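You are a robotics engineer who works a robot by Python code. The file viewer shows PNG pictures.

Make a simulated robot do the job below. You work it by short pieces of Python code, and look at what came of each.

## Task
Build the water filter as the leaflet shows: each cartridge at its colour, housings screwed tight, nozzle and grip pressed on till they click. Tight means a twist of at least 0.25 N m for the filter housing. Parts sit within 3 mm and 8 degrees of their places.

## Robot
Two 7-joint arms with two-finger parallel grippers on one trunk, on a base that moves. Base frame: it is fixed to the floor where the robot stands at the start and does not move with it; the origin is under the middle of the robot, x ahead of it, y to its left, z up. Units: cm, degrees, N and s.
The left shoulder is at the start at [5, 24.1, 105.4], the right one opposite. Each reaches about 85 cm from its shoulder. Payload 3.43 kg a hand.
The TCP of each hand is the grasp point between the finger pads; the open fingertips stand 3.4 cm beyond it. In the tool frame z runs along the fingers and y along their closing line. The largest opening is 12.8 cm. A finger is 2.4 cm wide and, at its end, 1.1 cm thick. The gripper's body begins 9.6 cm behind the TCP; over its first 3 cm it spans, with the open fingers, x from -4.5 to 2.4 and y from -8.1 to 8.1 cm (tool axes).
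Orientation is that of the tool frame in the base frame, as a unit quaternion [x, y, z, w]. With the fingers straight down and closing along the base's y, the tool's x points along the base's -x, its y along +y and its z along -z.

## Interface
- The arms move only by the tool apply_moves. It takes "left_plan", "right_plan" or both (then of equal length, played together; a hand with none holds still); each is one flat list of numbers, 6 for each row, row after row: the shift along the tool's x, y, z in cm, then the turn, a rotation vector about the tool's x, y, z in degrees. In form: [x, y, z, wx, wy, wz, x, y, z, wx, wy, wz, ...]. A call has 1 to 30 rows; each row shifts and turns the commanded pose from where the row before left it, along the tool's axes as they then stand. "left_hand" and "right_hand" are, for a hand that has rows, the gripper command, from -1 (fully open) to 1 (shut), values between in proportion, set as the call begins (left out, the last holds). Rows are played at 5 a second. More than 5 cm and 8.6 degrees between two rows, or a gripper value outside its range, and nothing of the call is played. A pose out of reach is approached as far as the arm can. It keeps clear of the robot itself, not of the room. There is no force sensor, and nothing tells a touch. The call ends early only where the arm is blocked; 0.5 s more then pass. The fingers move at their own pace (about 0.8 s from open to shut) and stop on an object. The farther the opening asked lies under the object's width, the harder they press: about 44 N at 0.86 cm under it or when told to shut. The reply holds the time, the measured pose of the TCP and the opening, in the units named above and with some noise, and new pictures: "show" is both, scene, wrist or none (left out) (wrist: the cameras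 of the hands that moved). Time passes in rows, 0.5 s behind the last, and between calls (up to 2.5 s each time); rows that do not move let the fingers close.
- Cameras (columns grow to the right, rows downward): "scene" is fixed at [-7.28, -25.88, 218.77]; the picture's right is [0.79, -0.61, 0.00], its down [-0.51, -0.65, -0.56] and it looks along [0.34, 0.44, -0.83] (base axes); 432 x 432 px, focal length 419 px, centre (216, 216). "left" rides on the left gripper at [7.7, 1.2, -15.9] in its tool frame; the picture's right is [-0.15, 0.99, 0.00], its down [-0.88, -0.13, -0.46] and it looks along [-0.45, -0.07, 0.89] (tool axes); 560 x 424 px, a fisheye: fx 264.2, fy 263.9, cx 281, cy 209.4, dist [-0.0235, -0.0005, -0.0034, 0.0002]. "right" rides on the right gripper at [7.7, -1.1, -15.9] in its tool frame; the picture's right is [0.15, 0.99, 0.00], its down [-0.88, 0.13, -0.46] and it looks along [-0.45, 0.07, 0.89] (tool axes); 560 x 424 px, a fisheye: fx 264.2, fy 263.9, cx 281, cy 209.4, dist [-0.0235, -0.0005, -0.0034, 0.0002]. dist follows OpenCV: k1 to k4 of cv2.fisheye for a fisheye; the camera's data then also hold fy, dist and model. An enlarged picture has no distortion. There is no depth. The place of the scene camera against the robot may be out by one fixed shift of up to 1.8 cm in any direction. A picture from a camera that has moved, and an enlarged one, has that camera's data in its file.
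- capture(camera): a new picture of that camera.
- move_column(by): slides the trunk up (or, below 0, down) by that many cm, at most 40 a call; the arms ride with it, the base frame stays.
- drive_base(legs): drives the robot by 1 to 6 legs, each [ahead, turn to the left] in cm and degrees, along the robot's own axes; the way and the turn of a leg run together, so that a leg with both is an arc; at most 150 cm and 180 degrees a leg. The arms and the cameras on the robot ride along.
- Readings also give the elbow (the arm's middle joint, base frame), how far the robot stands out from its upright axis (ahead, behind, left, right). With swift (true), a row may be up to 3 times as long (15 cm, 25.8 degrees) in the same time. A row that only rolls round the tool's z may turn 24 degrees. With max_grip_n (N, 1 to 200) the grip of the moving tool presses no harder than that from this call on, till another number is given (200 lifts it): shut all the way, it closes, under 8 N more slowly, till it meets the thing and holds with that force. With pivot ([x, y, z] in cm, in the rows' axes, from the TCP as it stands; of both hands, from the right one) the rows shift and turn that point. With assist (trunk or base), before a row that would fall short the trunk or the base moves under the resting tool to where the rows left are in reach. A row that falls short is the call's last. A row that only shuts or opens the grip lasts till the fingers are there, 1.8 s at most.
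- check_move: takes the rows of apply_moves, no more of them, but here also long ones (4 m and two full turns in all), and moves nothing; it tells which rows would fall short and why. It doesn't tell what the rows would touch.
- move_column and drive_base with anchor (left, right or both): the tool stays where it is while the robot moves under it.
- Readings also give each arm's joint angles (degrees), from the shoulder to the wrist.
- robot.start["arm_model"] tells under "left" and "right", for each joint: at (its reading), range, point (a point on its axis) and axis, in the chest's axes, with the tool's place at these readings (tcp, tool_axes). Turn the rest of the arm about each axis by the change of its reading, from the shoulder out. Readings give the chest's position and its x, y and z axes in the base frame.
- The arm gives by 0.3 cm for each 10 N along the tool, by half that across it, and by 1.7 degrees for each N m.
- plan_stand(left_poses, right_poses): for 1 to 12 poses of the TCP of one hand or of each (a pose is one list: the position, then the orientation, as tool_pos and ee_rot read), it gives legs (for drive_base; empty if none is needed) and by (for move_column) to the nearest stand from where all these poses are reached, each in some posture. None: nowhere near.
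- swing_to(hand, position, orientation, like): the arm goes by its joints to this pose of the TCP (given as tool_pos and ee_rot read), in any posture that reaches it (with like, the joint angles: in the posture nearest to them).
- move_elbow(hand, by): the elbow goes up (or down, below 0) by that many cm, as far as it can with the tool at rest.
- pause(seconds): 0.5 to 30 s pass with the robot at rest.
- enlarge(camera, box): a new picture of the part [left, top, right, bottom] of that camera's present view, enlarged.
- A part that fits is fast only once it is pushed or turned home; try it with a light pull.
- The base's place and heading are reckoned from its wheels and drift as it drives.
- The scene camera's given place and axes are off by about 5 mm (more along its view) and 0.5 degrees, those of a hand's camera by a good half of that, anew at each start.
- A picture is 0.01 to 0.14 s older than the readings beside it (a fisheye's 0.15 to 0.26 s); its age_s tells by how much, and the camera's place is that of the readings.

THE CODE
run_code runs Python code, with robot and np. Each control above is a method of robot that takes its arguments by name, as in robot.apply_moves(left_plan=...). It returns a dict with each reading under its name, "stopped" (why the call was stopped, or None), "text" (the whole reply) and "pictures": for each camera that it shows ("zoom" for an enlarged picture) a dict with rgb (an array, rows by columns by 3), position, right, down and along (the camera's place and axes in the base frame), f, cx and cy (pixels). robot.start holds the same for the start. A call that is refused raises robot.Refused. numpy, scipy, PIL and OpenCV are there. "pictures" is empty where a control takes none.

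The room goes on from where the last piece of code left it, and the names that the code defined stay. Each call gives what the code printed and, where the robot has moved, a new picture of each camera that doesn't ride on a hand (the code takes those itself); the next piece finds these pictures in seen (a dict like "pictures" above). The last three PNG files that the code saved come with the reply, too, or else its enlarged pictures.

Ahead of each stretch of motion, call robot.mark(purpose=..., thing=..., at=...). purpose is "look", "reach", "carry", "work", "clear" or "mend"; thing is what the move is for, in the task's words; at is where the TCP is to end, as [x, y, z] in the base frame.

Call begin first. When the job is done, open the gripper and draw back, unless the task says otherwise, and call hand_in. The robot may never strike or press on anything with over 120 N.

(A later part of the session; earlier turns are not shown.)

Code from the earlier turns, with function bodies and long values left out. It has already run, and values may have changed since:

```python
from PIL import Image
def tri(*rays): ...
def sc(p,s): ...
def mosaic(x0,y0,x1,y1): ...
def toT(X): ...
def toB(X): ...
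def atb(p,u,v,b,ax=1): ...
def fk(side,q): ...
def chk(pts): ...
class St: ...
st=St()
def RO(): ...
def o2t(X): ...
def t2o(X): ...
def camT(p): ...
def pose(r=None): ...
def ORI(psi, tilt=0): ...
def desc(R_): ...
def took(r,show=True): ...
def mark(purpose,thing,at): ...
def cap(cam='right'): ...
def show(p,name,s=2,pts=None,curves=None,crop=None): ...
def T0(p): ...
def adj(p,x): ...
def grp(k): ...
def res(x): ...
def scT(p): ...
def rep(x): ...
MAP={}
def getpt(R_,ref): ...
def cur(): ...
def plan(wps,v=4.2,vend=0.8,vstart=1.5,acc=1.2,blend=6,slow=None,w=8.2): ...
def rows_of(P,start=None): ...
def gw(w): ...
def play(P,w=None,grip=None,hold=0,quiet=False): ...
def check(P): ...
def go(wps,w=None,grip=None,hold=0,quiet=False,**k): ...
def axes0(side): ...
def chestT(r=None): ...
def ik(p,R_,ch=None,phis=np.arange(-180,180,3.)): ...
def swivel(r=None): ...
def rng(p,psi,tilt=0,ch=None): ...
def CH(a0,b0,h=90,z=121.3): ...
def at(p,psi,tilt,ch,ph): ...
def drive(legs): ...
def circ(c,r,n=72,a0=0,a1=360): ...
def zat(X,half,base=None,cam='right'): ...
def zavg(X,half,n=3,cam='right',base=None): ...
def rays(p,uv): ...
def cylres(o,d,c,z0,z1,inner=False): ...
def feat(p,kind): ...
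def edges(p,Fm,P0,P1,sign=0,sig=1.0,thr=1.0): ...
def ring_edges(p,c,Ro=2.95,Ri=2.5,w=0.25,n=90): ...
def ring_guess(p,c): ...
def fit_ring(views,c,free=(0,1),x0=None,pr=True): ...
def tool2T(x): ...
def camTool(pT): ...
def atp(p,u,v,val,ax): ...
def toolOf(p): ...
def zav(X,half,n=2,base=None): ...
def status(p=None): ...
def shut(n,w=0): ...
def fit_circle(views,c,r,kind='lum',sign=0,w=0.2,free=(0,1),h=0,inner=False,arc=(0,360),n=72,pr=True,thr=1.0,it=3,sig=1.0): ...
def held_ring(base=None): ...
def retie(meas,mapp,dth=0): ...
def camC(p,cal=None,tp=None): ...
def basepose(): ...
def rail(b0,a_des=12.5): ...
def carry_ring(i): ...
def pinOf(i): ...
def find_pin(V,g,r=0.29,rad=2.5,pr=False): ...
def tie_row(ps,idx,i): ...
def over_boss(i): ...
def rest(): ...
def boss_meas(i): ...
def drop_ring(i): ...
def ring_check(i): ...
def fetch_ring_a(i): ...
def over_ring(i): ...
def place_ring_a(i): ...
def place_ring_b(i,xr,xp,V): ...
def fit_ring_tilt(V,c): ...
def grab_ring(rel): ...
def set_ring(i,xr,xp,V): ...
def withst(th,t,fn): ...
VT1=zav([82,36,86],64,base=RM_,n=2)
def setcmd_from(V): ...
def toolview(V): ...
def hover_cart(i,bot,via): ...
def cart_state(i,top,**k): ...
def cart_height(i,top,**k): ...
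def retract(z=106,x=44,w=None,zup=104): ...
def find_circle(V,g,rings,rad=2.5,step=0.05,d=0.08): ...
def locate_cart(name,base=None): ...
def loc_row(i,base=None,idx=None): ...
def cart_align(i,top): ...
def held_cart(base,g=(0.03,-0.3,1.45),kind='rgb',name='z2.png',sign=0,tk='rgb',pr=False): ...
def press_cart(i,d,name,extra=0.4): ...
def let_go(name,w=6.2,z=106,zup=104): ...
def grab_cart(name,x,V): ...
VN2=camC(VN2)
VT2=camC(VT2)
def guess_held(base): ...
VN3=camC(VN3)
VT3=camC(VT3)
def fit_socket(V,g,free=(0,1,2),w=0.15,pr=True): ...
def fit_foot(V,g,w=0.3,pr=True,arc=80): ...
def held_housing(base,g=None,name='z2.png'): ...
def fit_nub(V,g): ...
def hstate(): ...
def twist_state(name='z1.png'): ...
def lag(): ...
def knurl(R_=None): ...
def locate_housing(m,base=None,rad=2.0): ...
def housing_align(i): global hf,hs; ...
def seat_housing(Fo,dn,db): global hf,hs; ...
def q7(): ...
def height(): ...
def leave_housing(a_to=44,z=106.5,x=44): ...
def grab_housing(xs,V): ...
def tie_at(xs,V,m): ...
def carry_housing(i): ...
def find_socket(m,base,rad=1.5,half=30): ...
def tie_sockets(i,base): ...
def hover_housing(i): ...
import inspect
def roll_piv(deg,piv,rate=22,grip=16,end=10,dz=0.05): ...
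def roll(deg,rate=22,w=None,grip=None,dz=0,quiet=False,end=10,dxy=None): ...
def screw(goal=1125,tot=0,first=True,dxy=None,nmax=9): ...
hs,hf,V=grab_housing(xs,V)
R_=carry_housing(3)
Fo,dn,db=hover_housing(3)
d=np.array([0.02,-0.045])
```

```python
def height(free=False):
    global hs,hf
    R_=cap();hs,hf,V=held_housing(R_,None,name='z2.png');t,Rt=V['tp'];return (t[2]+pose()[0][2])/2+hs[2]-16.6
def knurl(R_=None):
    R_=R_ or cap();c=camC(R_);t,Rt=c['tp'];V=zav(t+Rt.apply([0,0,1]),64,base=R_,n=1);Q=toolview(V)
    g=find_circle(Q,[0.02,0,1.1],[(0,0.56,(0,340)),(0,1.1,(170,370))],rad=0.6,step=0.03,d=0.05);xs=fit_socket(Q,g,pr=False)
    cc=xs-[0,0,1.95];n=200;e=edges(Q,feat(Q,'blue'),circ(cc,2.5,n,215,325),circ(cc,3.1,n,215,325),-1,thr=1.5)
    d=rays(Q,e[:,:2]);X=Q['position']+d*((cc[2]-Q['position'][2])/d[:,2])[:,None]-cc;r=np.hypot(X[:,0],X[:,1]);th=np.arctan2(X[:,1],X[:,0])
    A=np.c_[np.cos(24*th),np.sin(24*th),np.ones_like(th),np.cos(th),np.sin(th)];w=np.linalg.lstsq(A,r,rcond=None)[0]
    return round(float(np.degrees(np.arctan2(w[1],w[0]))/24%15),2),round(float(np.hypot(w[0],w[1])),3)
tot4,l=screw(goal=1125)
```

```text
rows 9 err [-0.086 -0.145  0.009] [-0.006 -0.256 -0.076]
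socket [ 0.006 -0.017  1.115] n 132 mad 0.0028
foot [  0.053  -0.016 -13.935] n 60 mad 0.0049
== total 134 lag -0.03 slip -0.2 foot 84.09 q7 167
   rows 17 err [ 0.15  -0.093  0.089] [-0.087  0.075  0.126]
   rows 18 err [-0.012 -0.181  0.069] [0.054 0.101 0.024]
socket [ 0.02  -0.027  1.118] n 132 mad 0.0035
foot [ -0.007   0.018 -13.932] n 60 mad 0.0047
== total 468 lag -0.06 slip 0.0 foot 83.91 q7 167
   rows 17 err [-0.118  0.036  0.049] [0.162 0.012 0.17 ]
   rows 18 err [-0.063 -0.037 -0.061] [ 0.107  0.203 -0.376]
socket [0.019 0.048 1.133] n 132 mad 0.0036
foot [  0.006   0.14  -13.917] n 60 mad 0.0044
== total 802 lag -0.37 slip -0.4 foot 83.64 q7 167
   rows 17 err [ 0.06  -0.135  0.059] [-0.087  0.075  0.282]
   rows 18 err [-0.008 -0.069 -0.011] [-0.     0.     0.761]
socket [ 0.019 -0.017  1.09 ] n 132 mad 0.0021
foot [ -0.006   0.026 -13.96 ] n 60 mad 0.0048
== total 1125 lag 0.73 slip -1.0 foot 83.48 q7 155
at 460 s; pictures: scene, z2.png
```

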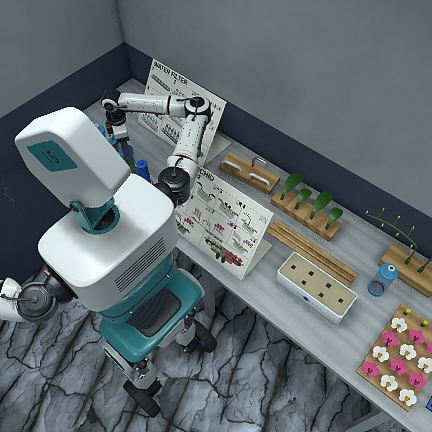

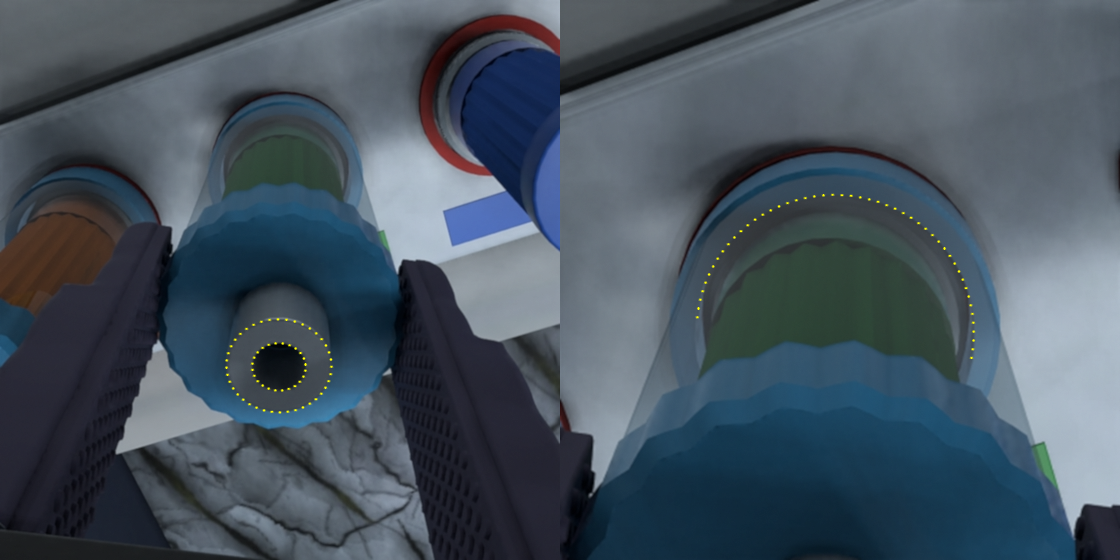

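```python
print([round(lag(),2) for _ in range(2)]); status()
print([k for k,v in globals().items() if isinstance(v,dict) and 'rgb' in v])
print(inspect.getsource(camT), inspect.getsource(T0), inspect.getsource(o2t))
S=robot.start['pictures'];print(S.keys())
fl=[np.array([[a,b,0] for a in np.linspace(-16,41,30)]) for b in(-80,-97)]+[np.array([[a,b,0] for b in np.linspace(-97,-40,30)]) for a in(-16,41)]
ims=[show(T0(S[k]),None,1,curves=fl) for k in('left','right')]
Image.fromarray(np.hstack(ims)).save('z1.png')
```

```text
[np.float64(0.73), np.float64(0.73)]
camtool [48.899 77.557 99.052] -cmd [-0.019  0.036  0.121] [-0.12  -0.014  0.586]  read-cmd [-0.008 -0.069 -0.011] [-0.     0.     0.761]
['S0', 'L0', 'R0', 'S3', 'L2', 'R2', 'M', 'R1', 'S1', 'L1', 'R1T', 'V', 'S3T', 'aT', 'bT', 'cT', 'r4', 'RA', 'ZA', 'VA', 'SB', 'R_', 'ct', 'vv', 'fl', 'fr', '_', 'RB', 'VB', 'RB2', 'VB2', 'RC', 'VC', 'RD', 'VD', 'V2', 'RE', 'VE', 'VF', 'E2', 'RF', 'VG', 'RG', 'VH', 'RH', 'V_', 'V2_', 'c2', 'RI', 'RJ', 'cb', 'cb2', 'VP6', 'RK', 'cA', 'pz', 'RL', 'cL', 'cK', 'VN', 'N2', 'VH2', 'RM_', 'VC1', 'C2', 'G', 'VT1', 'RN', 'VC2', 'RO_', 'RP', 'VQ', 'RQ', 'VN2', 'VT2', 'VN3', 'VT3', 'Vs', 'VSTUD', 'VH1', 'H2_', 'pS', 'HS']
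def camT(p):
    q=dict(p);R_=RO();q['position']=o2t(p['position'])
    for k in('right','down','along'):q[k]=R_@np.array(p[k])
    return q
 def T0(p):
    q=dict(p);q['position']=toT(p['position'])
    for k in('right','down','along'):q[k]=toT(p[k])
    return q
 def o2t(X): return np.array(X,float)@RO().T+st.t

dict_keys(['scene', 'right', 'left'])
at 460 s; pictures: z1.png
```

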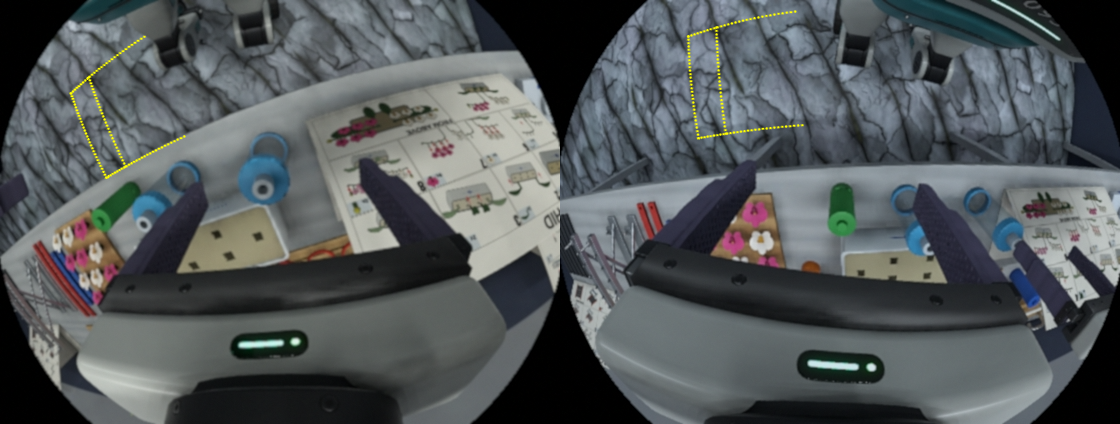

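```python
leave_housing(a_to=70.5)
m=MAP['H5'].copy()
mark('reach','filter housing',[m[0],m[1],95.5]);rail(m[1]-44);rest()
R_=cap();xs,V=locate_housing(m,R_);show(camC(R_),'z1.png',2,pts=[xs])
```

```text
t 460.9 stop None | tcp [48.948 77.485 98.93 ] psi -32.14 zaxis(deg) [ 0.106 -0.043] w 7.14 | q [93.9, 63.8, -93.2, 97.6, -88.2, 90.0, 155.6] elbow [ 63.991  51.198 122.55 ] | base [12.435 31.252] 89.6 chest [ 12.55   31.217 121.54 ]
   rows 1 err [ 0.03  -0.036 -0.001] [-0.043 -0.106  0.064]
16 rows: every row is in reach
t 464.6 stop None | tcp [ 70.551  75.165 106.67 ] psi 89.67 zaxis(deg) [-0.161  0.018] w 7.14 | q [98.2, 74.0, -84.7, 69.8, -92.3, 103.0, -4.5] elbow [ 66.194  46.062 123.41 ] | base [12.435 31.252] 89.6 chest [ 12.712  31.111 121.84 ]
   rows 16 err [ 0.051 -0.024  0.17 ] [ 0.017  0.161 -0.332]
drive -100.2 0
t 469.6 stop None | tcp [ 68.913 -26.173 106.51 ] psi 89.51 zaxis(deg) [-0.143  0.179] w 7.14 | q [98.2, 74.1, -84.7, 69.9, -92.4, 103.0, -4.7] elbow [ 64.298 -54.996 123.49 ] | base [ 10.741 -69.246] 89.2 chest [ 10.732 -69.53  121.81 ]
socket [ 70.09  -25.662  96.634] n 132 mad 0.003
at 470 s; pictures: scene, z3.png, z1.png
```

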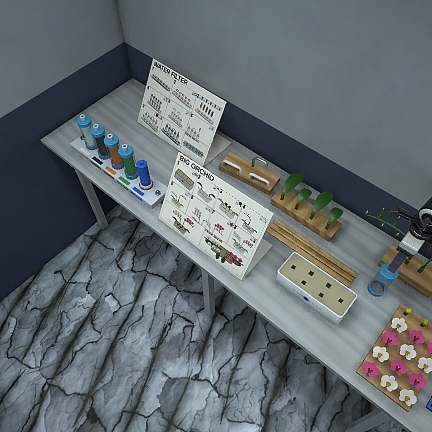

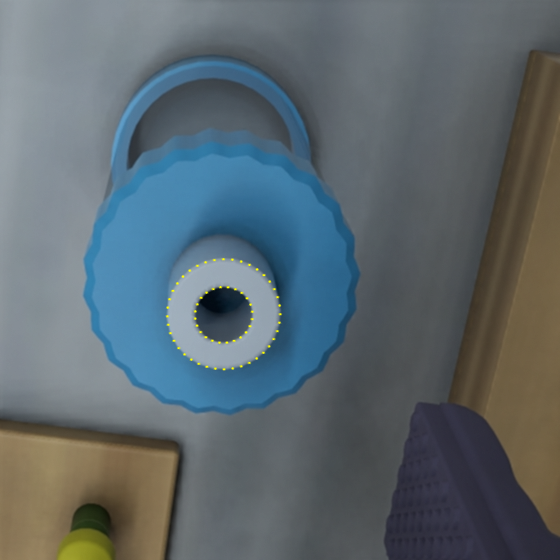

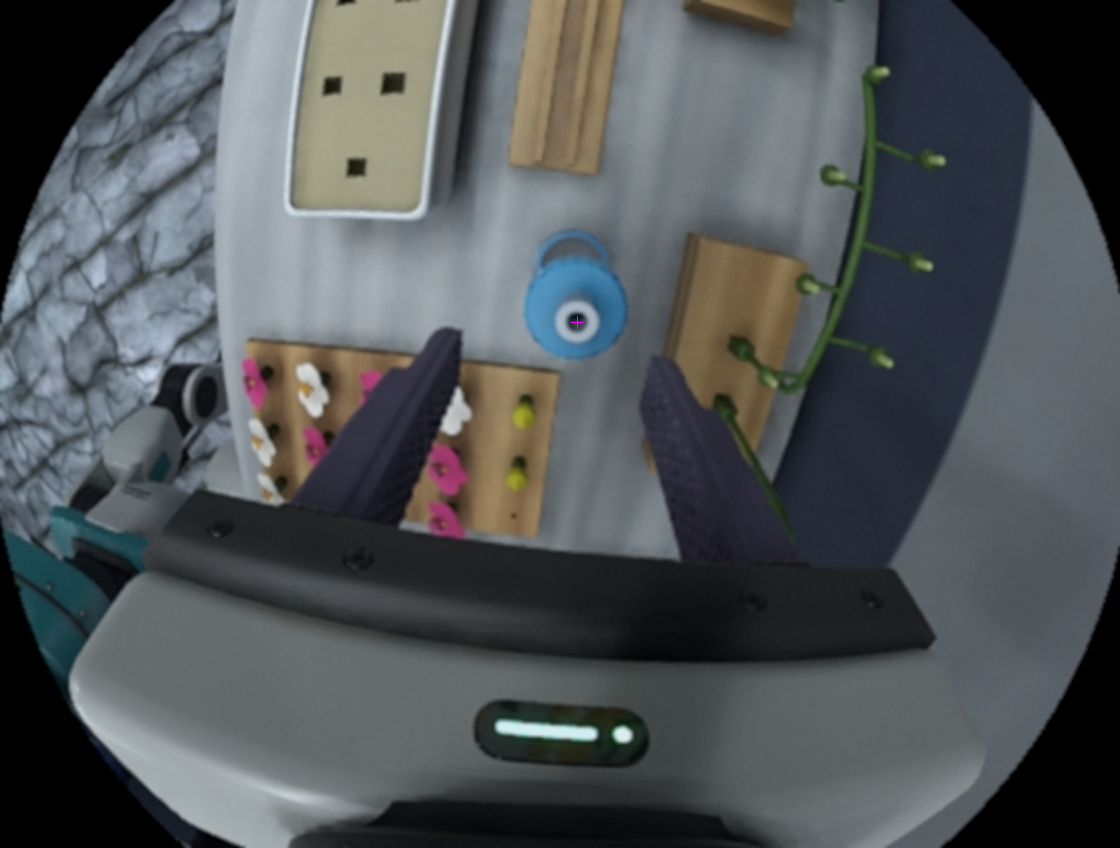

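```python
xs,V=tie_at(xs,V,m)
hs,hf,V=grab_housing(xs,V)
```

```text
rel [  1.104   0.147 -10.015]
5 rows: every row is in reach
t 472.9 stop None | tcp [ 70.948 -25.275  95.53 ] psi 89.92 zaxis(deg) [0.017 0.161] w 5.56 | q [84.6, 75.0, -87.9, 68.8, -90.1, 86.4, -7.1] elbow [ 65.283 -54.895 121.1  ] | base [ 11.625 -68.664] 89.2 chest [ 11.599 -68.975 121.78 ]
   rows 1 err [-0.053 -0.05   0.025] [ 0.161 -0.017 -0.082]
socket [0.023 0.038 1.174] n 132 mad 0.0036
foot [ -0.069  -0.018 -13.876] n 60 mad 0.0026
at 473 s; pictures: scene, z2.png
```

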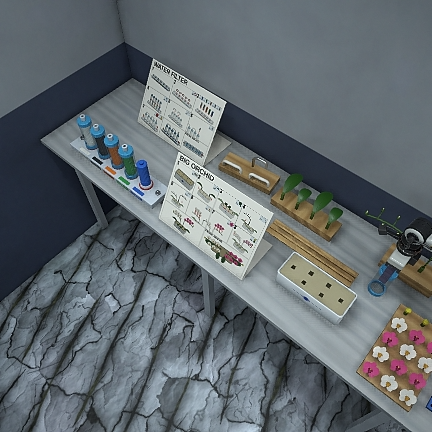

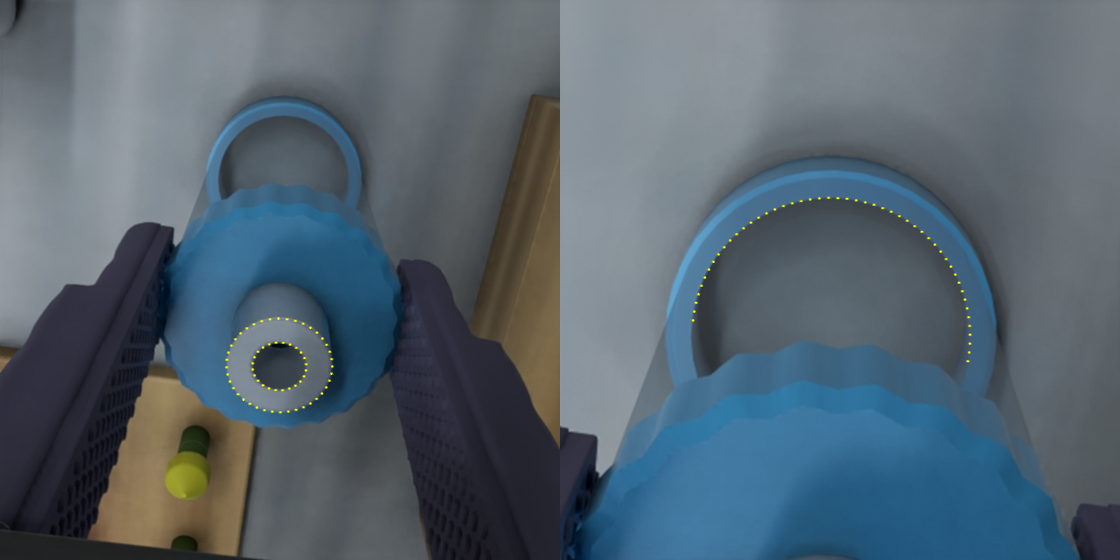

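```python
R_=carry_housing(4)
tie_sockets(4,R_)
```

```text
11 rows: every row is in reach
t 475.6 stop None | tcp [ 43.963 -25.156 114.89 ] psi 89.92 zaxis(deg) [-0.072  0.089] w 5.56 | q [111.5, 57.6, -87.9, 97.2, -75.6, 108.3, 41.3] elbow [ 60.899 -47.676 128.45 ] | base [ 11.625 -68.664] 89.2 chest [ 11.706 -68.855 121.72 ]
   rows 11 err [-0.037 -0.181  0.09 ] [ 0.089  0.072 -0.082]
drive 92.9 0.7
t 480.2 stop None | tcp [ 44.381  67.198 114.91 ] psi 90.65 zaxis(deg) [-0.073  0.089] w 5.56 | q [111.4, 57.6, -87.9, 97.2, -75.6, 108.3, 41.3] elbow [ 61.677  44.785 128.89 ] | base [12.046 22.8  ] 89.6 chest [ 12.494  22.98  121.75 ]
socket [ 48.898  77.235 100.133] n 132 mad 0.003
socket [ 48.866  85.766 100.084] n 132 mad 0.0027
socket [ 48.897  77.235 100.136] n 132 mad 0.0029
spacing 8.521595283038376 dth -0.061139782342837096 off [-0.046 -0.312]
at 481 s; pictures: scene, z1.png
```

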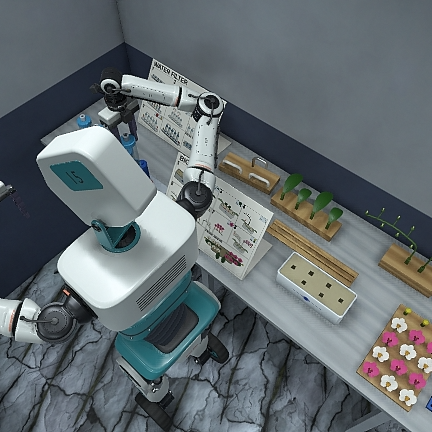

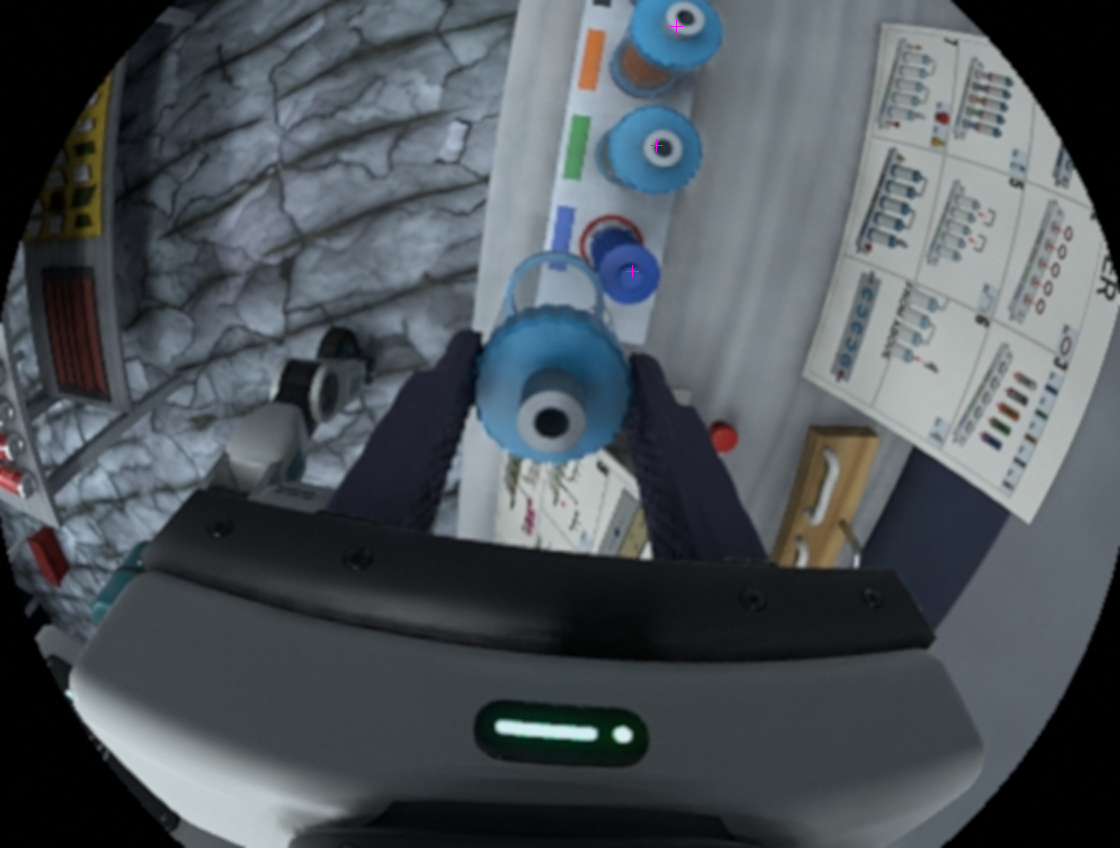

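```python
VT4=zav([79.5,47,86],48,base=R_,n=3);show(VT4,'z2.png',2,pts=[[78.2,52.2,82.5],[79.3,43.6,82.5],[85.7,42.2,82.5]])
Fo,dn,db=hover_housing(4)
```

```text
4 rows: every row is in reach
t 481.9 stop None | tcp [ 49.056  69.178 113.27 ] psi 90.12 zaxis(deg) [0.034 0.322] w 5.56 | q [109.2, 60.4, -88.4, 91.8, -79.7, 107.7, 32.6] elbow [ 62.777  43.751 127.46 ] | base [12.137 23.053] 89.6 chest [ 12.558  23.208 121.71 ]
   rows 4 err [-0.013  0.11  -0.03 ] [ 0.322 -0.034  0.122]
socket [ 0.027 -0.009  1.081] n 132 mad 0.0018
foot [ -0.071  -0.027 -13.969] n 60 mad 0.0045
circle [48.999 69.024 96.98   0.7    0.   ] n 72 mad 0.0011 in 1.0
circle [48.938 69.055 84.69   2.218  0.   ] n 44 mad 0.0034 in 0.98
circle [48.952 69.064 83.6    2.92   0.48 ] n 72 mad 0.0022 in 1.0
circle [48.99  69.035 84.69   2.07   0.   ] n 72 mad 0.0035 in 1.0
foot [48.9   69.208 99.31 ] nub [ 0.098 -0.184] boss [ 0.038 -0.154] cart foot [ 0.09  -0.173] ring [ 0.052 -0.144]
at 482 s; pictures: scene, z2.png, z1.png
```

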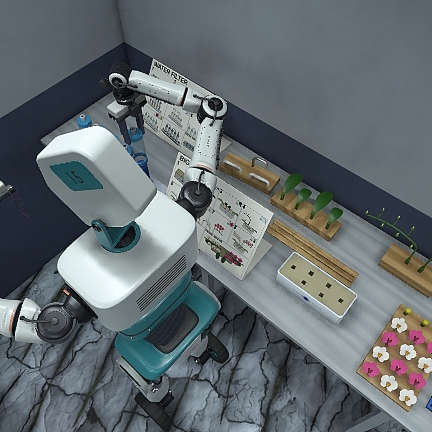

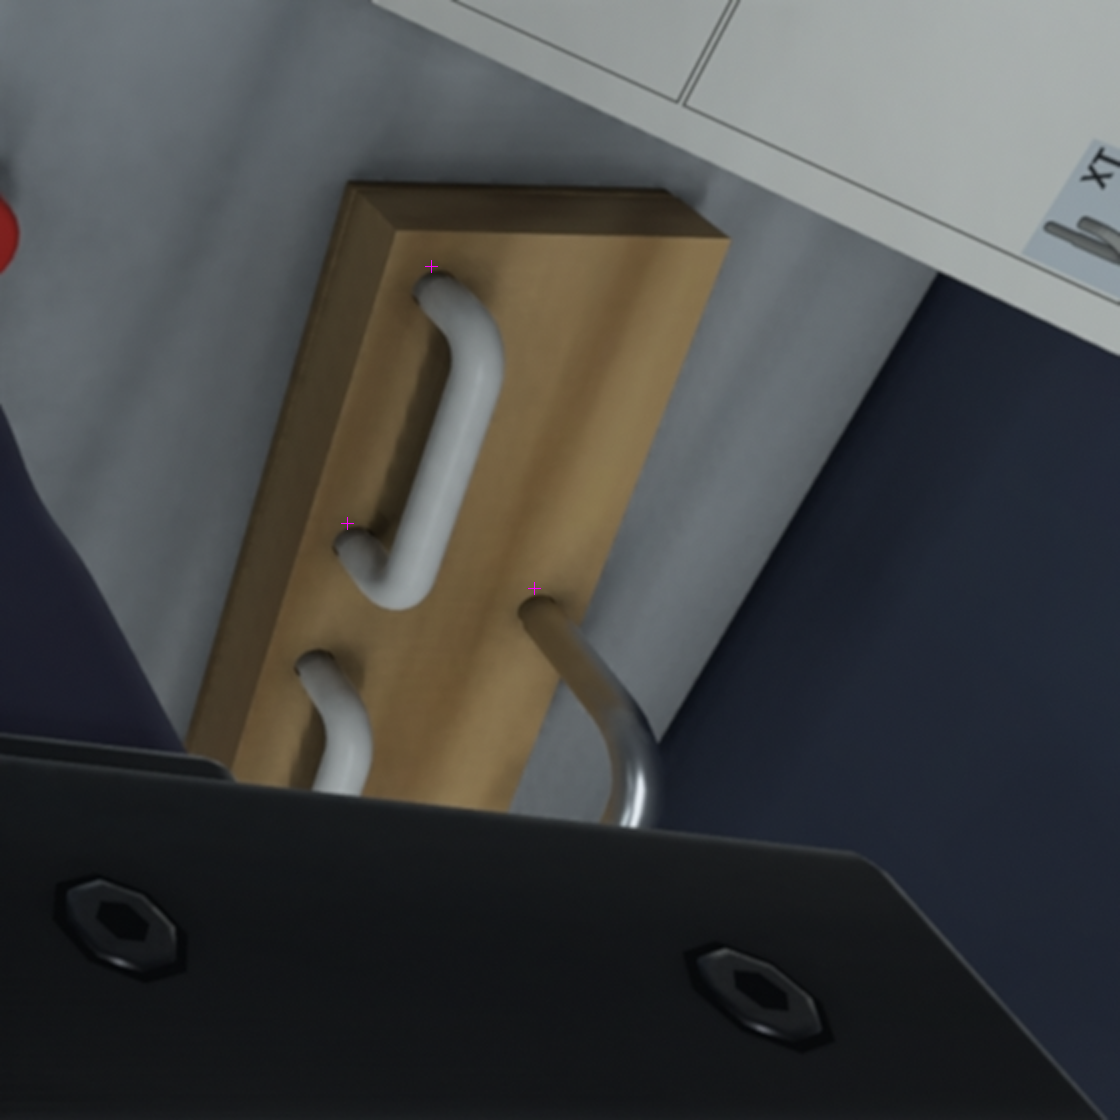

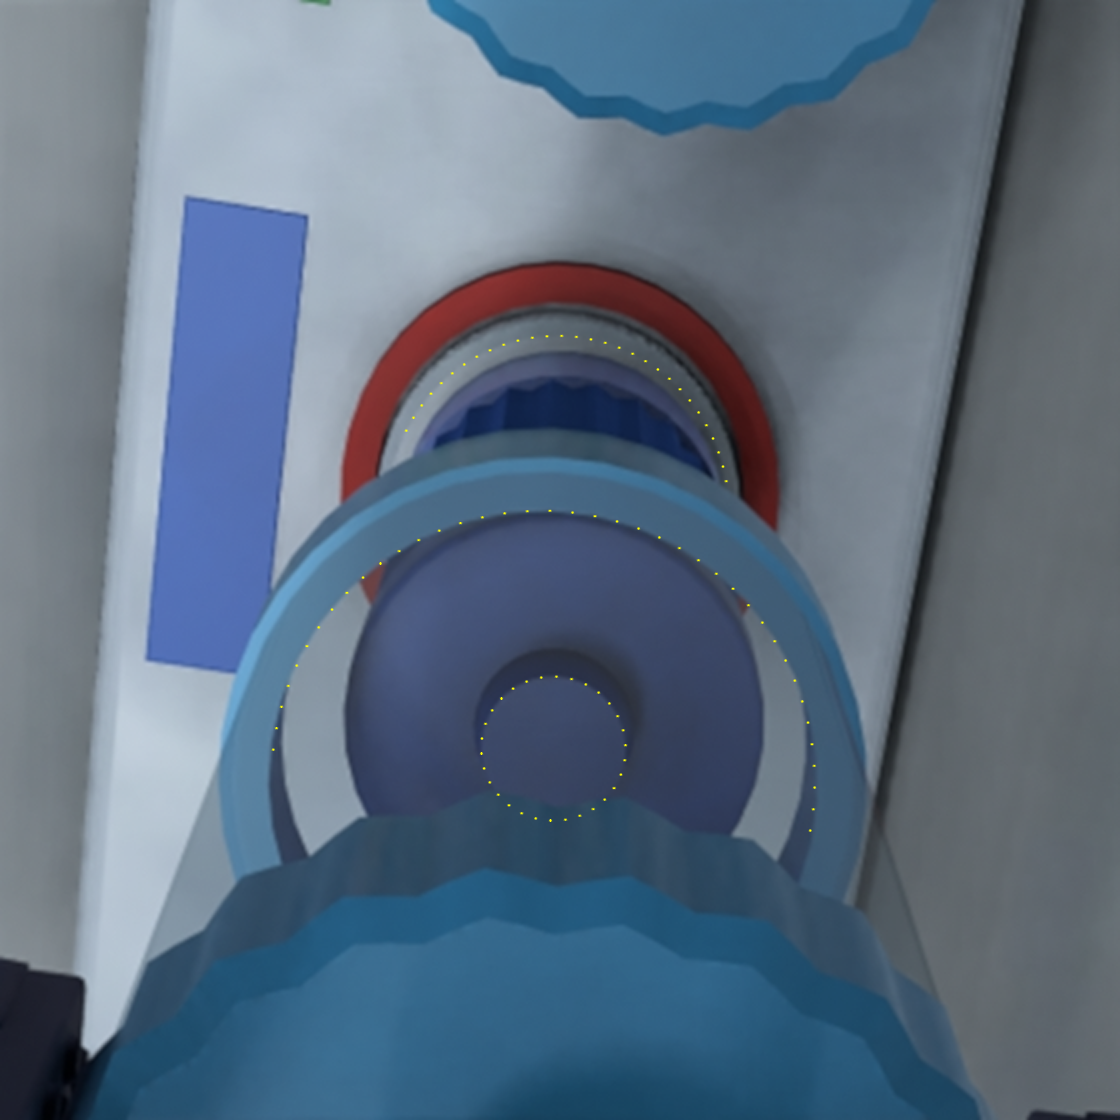

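```python
d=np.array([0.06,-0.16]);fb=seat_housing(Fo,d,d)
```

```text
t 485.0 stop None | tcp [48.975 68.991 99.74 ] psi 89.96 zaxis(deg) [0.089 0.072] w 5.56 | q [95.1, 65.0, -94.2, 99.1, -87.8, 90.0, 33.7] elbow [ 64.069  42.811 123.17 ] | base [12.137 23.053] 89.6 chest [ 12.554  23.189 121.93 ]
   rows 11 err [-0.154  0.083  0.12 ] [ 0.072 -0.089 -0.039]
camtool [48.989 68.954 99.686] -cmd [-0.139  0.046  0.065] [ 0.187 -0.036 -0.125]  read-cmd [-0.154  0.083  0.12 ] [ 0.161 -0.017 -0.128]
socket [ 0.012 -0.017  1.07 ] n 132 mad 0.0013
foot [  0.002  -0.023 -13.98 ] n 60 mad 0.0046
slip [-0.015 -0.007 -0.012] [ 0.073  0.004 -0.012] foot bottom 84.18255917028725
at 486 s; pictures: scene, z2.png
```

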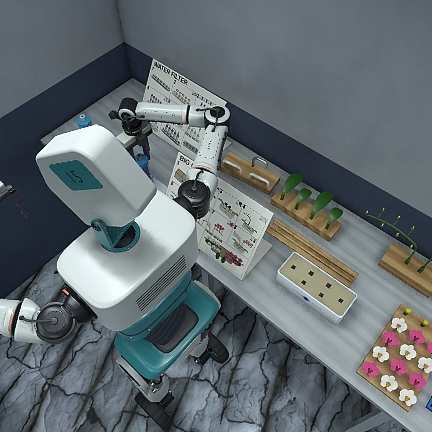

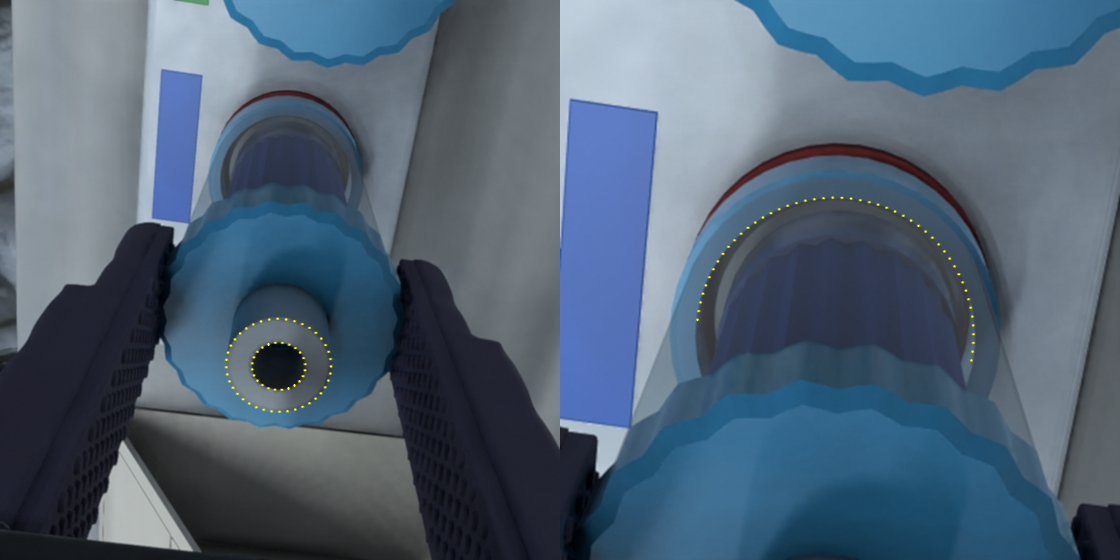

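```python
tot5,l=screw(goal=1125,nmax=1)
```

```text
rows 9 err [-0.155 -0.019 -0.01 ] [ 0.     0.    -0.181]
socket [ 0.016 -0.022  1.058] n 132 mad 0.0025
foot [  0.008  -0.017 -13.992] n 60 mad 0.006
== total 133 lag -0.16 slip -0.1 foot 84.10 q7 167
at 488 s; pictures: scene, z2.png
```

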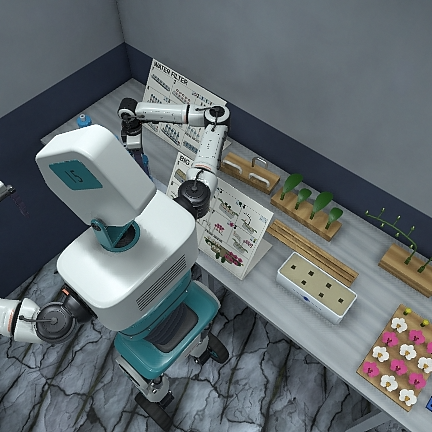

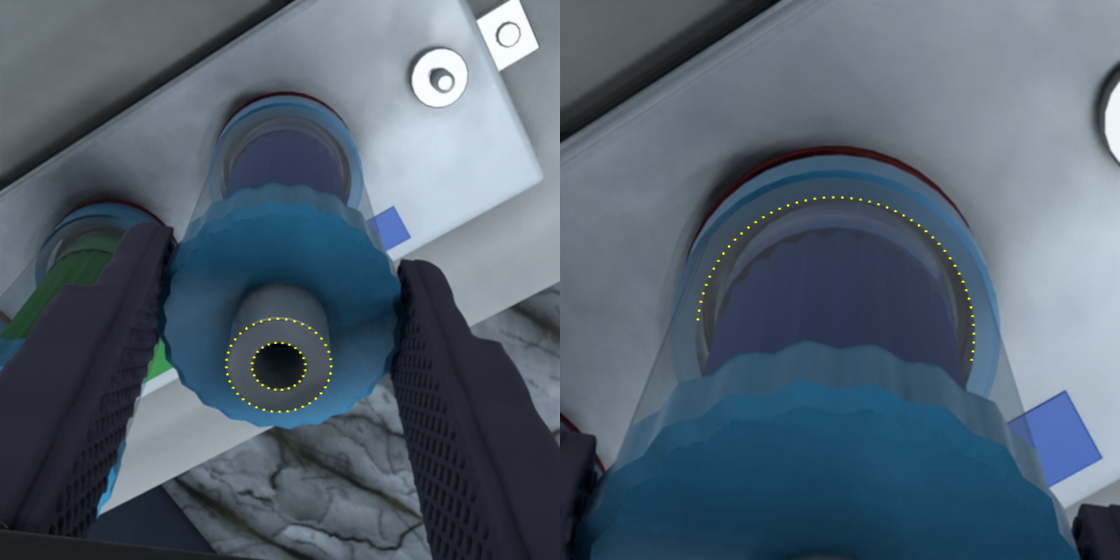

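```python
RS1=cap();VS1=zav([49.05,62.3,84.2],24,base=RS1,n=4);VG1=zav([66,48.5,82],30,base=RS1,n=3)
show(camC(RS1),'z1.png',2,pts=[[49.05,62.3,84.2],[65.2,51.5,83.7],[67.1,45.1,84.3]])
Image.fromarray(np.hstack([show(VS1,None,1),show(VG1,None,1)])).save('z3.png')
HOOK={}
def screw(goal=1125,tot=0,first=True,dxy=None,nmax=9,hook=None):
    for _ in range(nmax):
        if not first:
            back=min(q7()+167,max(goal-tot+25,120))
            play([(cur()[0],cur()[1],st.psi)],w=7.1,quiet=True);roll(-back,w=7.1,end=14,quiet=True,dxy=dxy);dxy=None;play([(cur()[0],cur()[1],st.psi)],w=0,grip=16,quiet=True)
            if hook: hook()
        k0=knurl()[0];A=min(167-q7(),goal-tot);last=(A==goal-tot)
        roll(A,w=0,grip=16,dz=0.05 if first else (0.2 if A>200 else 0.1),quiet=True,end=5 if last else 10);tot+=A;first=False
        l=lag();k=(knurl()[0]-k0+7.5)%15-7.5;h=height();print('== total',round(tot),'lag %.2f slip %.1f foot %.2f q7 %.0f'%(l,k,h,q7()))
        if l>0.6 or last: break
    return tot,l
```

```text
at 488 s; pictures: z1.png, z3.png
```

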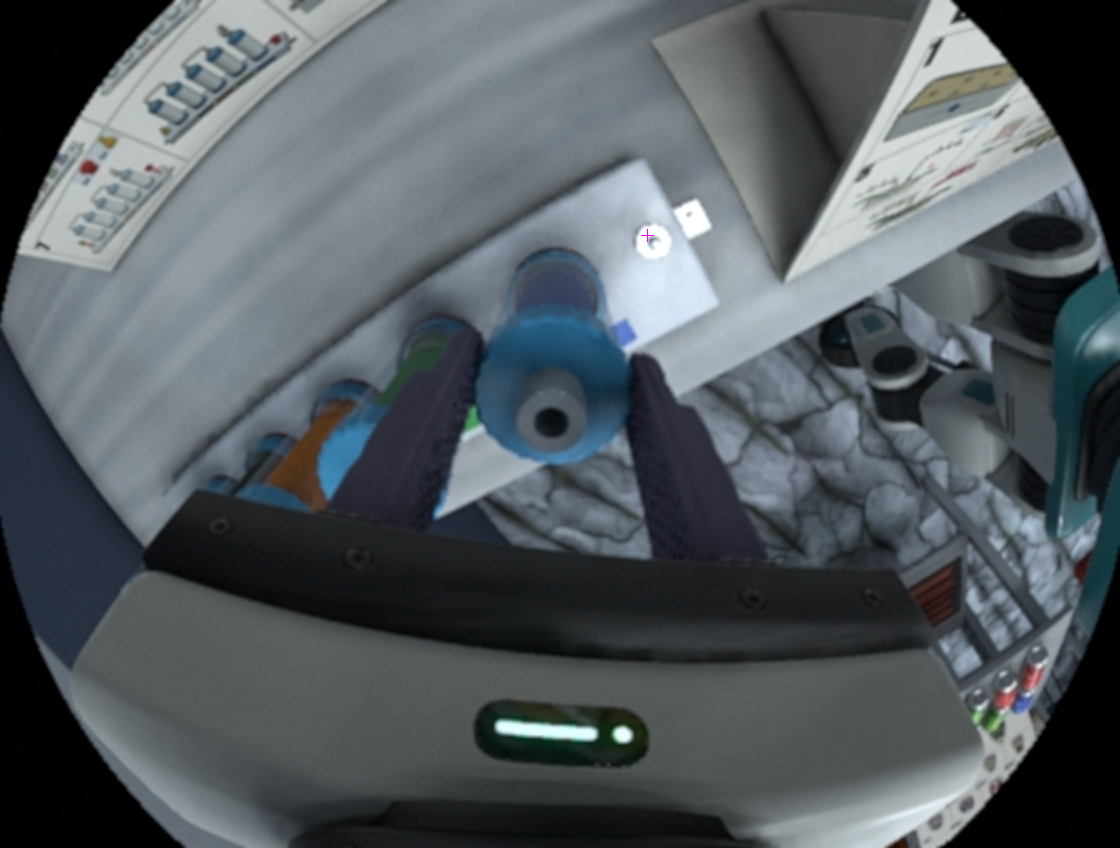

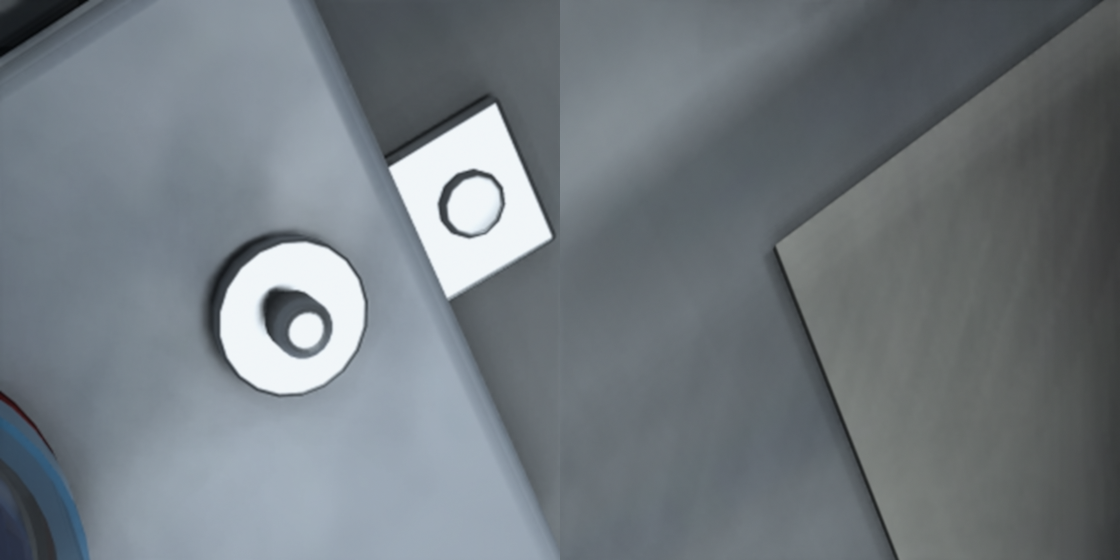

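```python
def hk():
    R=cap();HOOK.setdefault('v',[]).append((R,zav([48.9,62.0,84.2],24,base=R,n=4)))
tot5,l=screw(goal=1125,tot=tot5,first=False,hook=hk)
Image.fromarray(np.hstack([show(v[1],None,1) for v in HOOK['v']])).save('z3.png')
```

```text
rows 17 err [-0.093 -0.114  0.06 ] [-0.075 -0.087  0.27 ]
   rows 18 err [-0.123 -0.016  0.01 ] [ 0.     0.    -0.071]
socket [ 0.02  -0.04   1.095] n 132 mad 0.0032
foot [  0.004  -0.009 -13.955] n 60 mad 0.0065
== total 467 lag -0.09 slip -0.0 foot 83.89 q7 167
   rows 17 err [-0.037  0.007 -0.02 ] [ 0.099 -0.236  0.169]
   rows 18 err [ 0.023 -0.047 -0.07 ] [ 0.     0.    -0.533]
socket [ 0.018 -0.068  1.122] n 132 mad 0.0031
foot [  0.014  -0.016 -13.928] n 60 mad 0.0055
== total 801 lag -0.51 slip -0.0 foot 83.68 q7 167
   rows 17 err [ 0.055 -0.043 -0.16 ] [ 0.048  0.41  -0.13 ]
   rows 18 err [-0.091 -0.053 -0.06 ] [-0.087 -0.212  0.494]
socket [ 0.006 -0.153  1.144] n 132 mad 0.0021
foot [  0.02   -0.139 -13.906] n 60 mad 0.0065
== total 1125 lag 0.59 slip 2.0 foot 83.54 q7 156
at 520 s; pictures: scene, z2.png, z3.png
```

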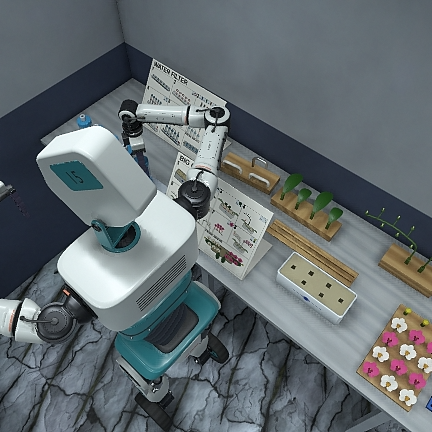

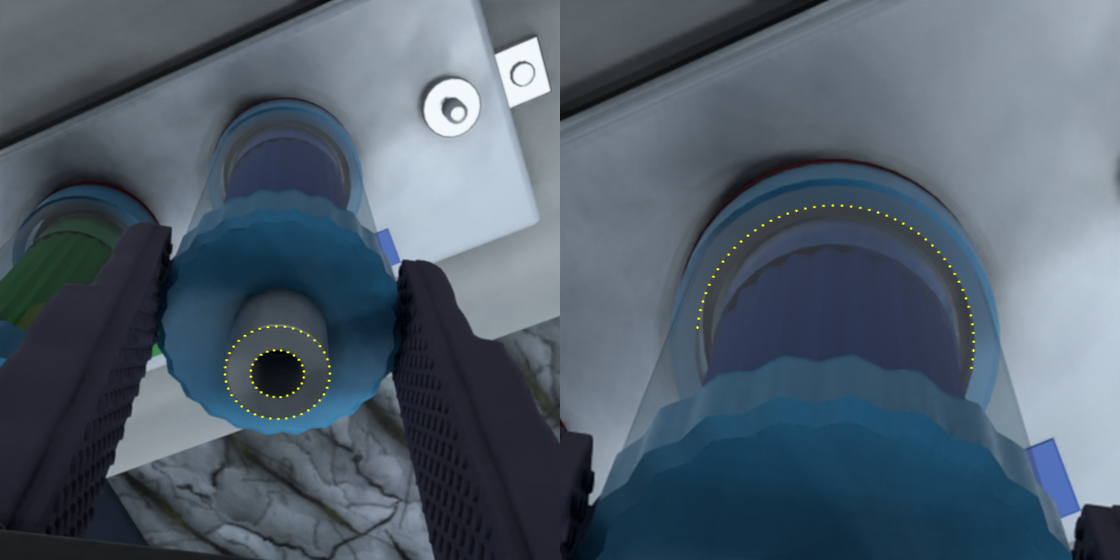

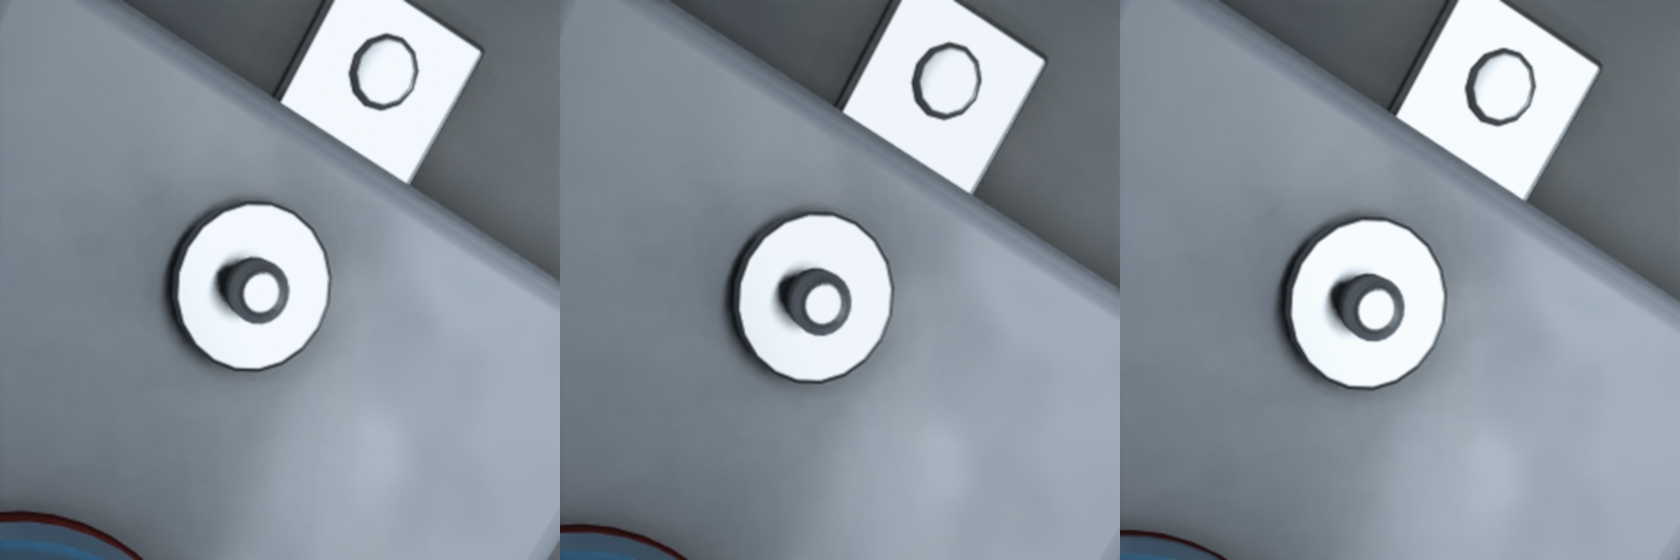

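```python
VS2=zav([48.9,62.0,84.2],24,base=cap(),n=4)
k0=knurl()[0]
shut(30); roll(1.2,w=0,grip=30,quiet=True); rest()
print('lag',round(lag(),2),'slip',(knurl()[0]-k0+7.5)%15-7.5,'q7',q7(),height())
```

```text
t 520.1 stop None | tcp [49.011 68.871 98.91 ] psi -32.79 zaxis(deg) [ 0.23  -0.343] w 5.64 | q [95.1, 64.7, -95.4, 98.9, -88.0, 89.3, 156.5] elbow [ 63.778  42.883 123.11 ] | base [12.137 23.053] 89.6 chest [ 12.617  23.196 121.81 ]
   rows 1 err [-0.118 -0.037 -0.06 ] [-0.343 -0.231 -0.09 ]
   rows 1 err [-0.11  -0.049 -0.06 ] [-0.3   -0.121  0.998]
socket [ 0.018 -0.129  1.151] n 132 mad 0.0022
foot [  0.006  -0.146 -13.899] n 60 mad 0.0048
lag 1.01 slip 2.0199999999999996 q7 156.6 83.42522576709496
at 521 s; pictures: scene, z2.png
```

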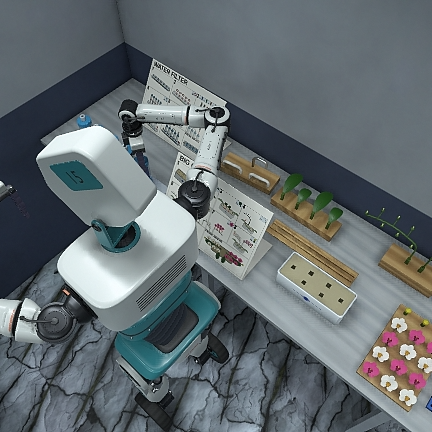

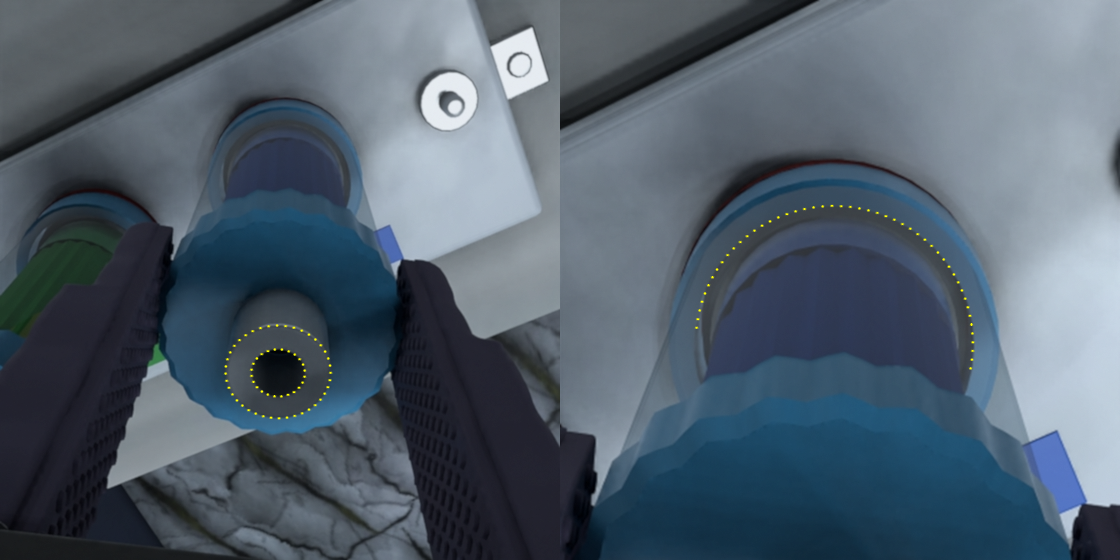

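```python
for n_,V_ in(('VT1',VT1),('VT2',VT2),('VT3',VT3),('VT4',VT4),('VN2',VN2),('VN3',VN3)): print(n_,V_['position'],V_['f'],V_['rgb'].shape)
pts=[[78.2,52.2,82.5],[79.3,43.6,82.5],[85.7,42.2,82.5],[79.9,39.1,82.5],[81,30.6,82.5]]
show(VT1,'z1.png',2,pts=pts);show(VT2,'z2.png',2,pts=pts);show(VT3,'z3.png',2,pts=pts)
```

```text
VT1 [ 66.323  32.788 120.77 ] 613.1 (560, 560, 3)
VT2 [ 66.321  46.261 121.51 ] 600.0 (560, 560, 3)
VT3 [ 65.783  44.639 105.801] 394.4 (560, 560, 3)
VT4 [ 43.497  75.086 130.78 ] 1023.1 (560, 560, 3)
VN2 [ 66.321  46.261 121.51 ] 1270.9 (560, 560, 3)
VN3 [ 65.783  44.639 105.801] 869.1 (560, 560, 3)
at 521 s; pictures: z1.png, z2.png, z3.png
```

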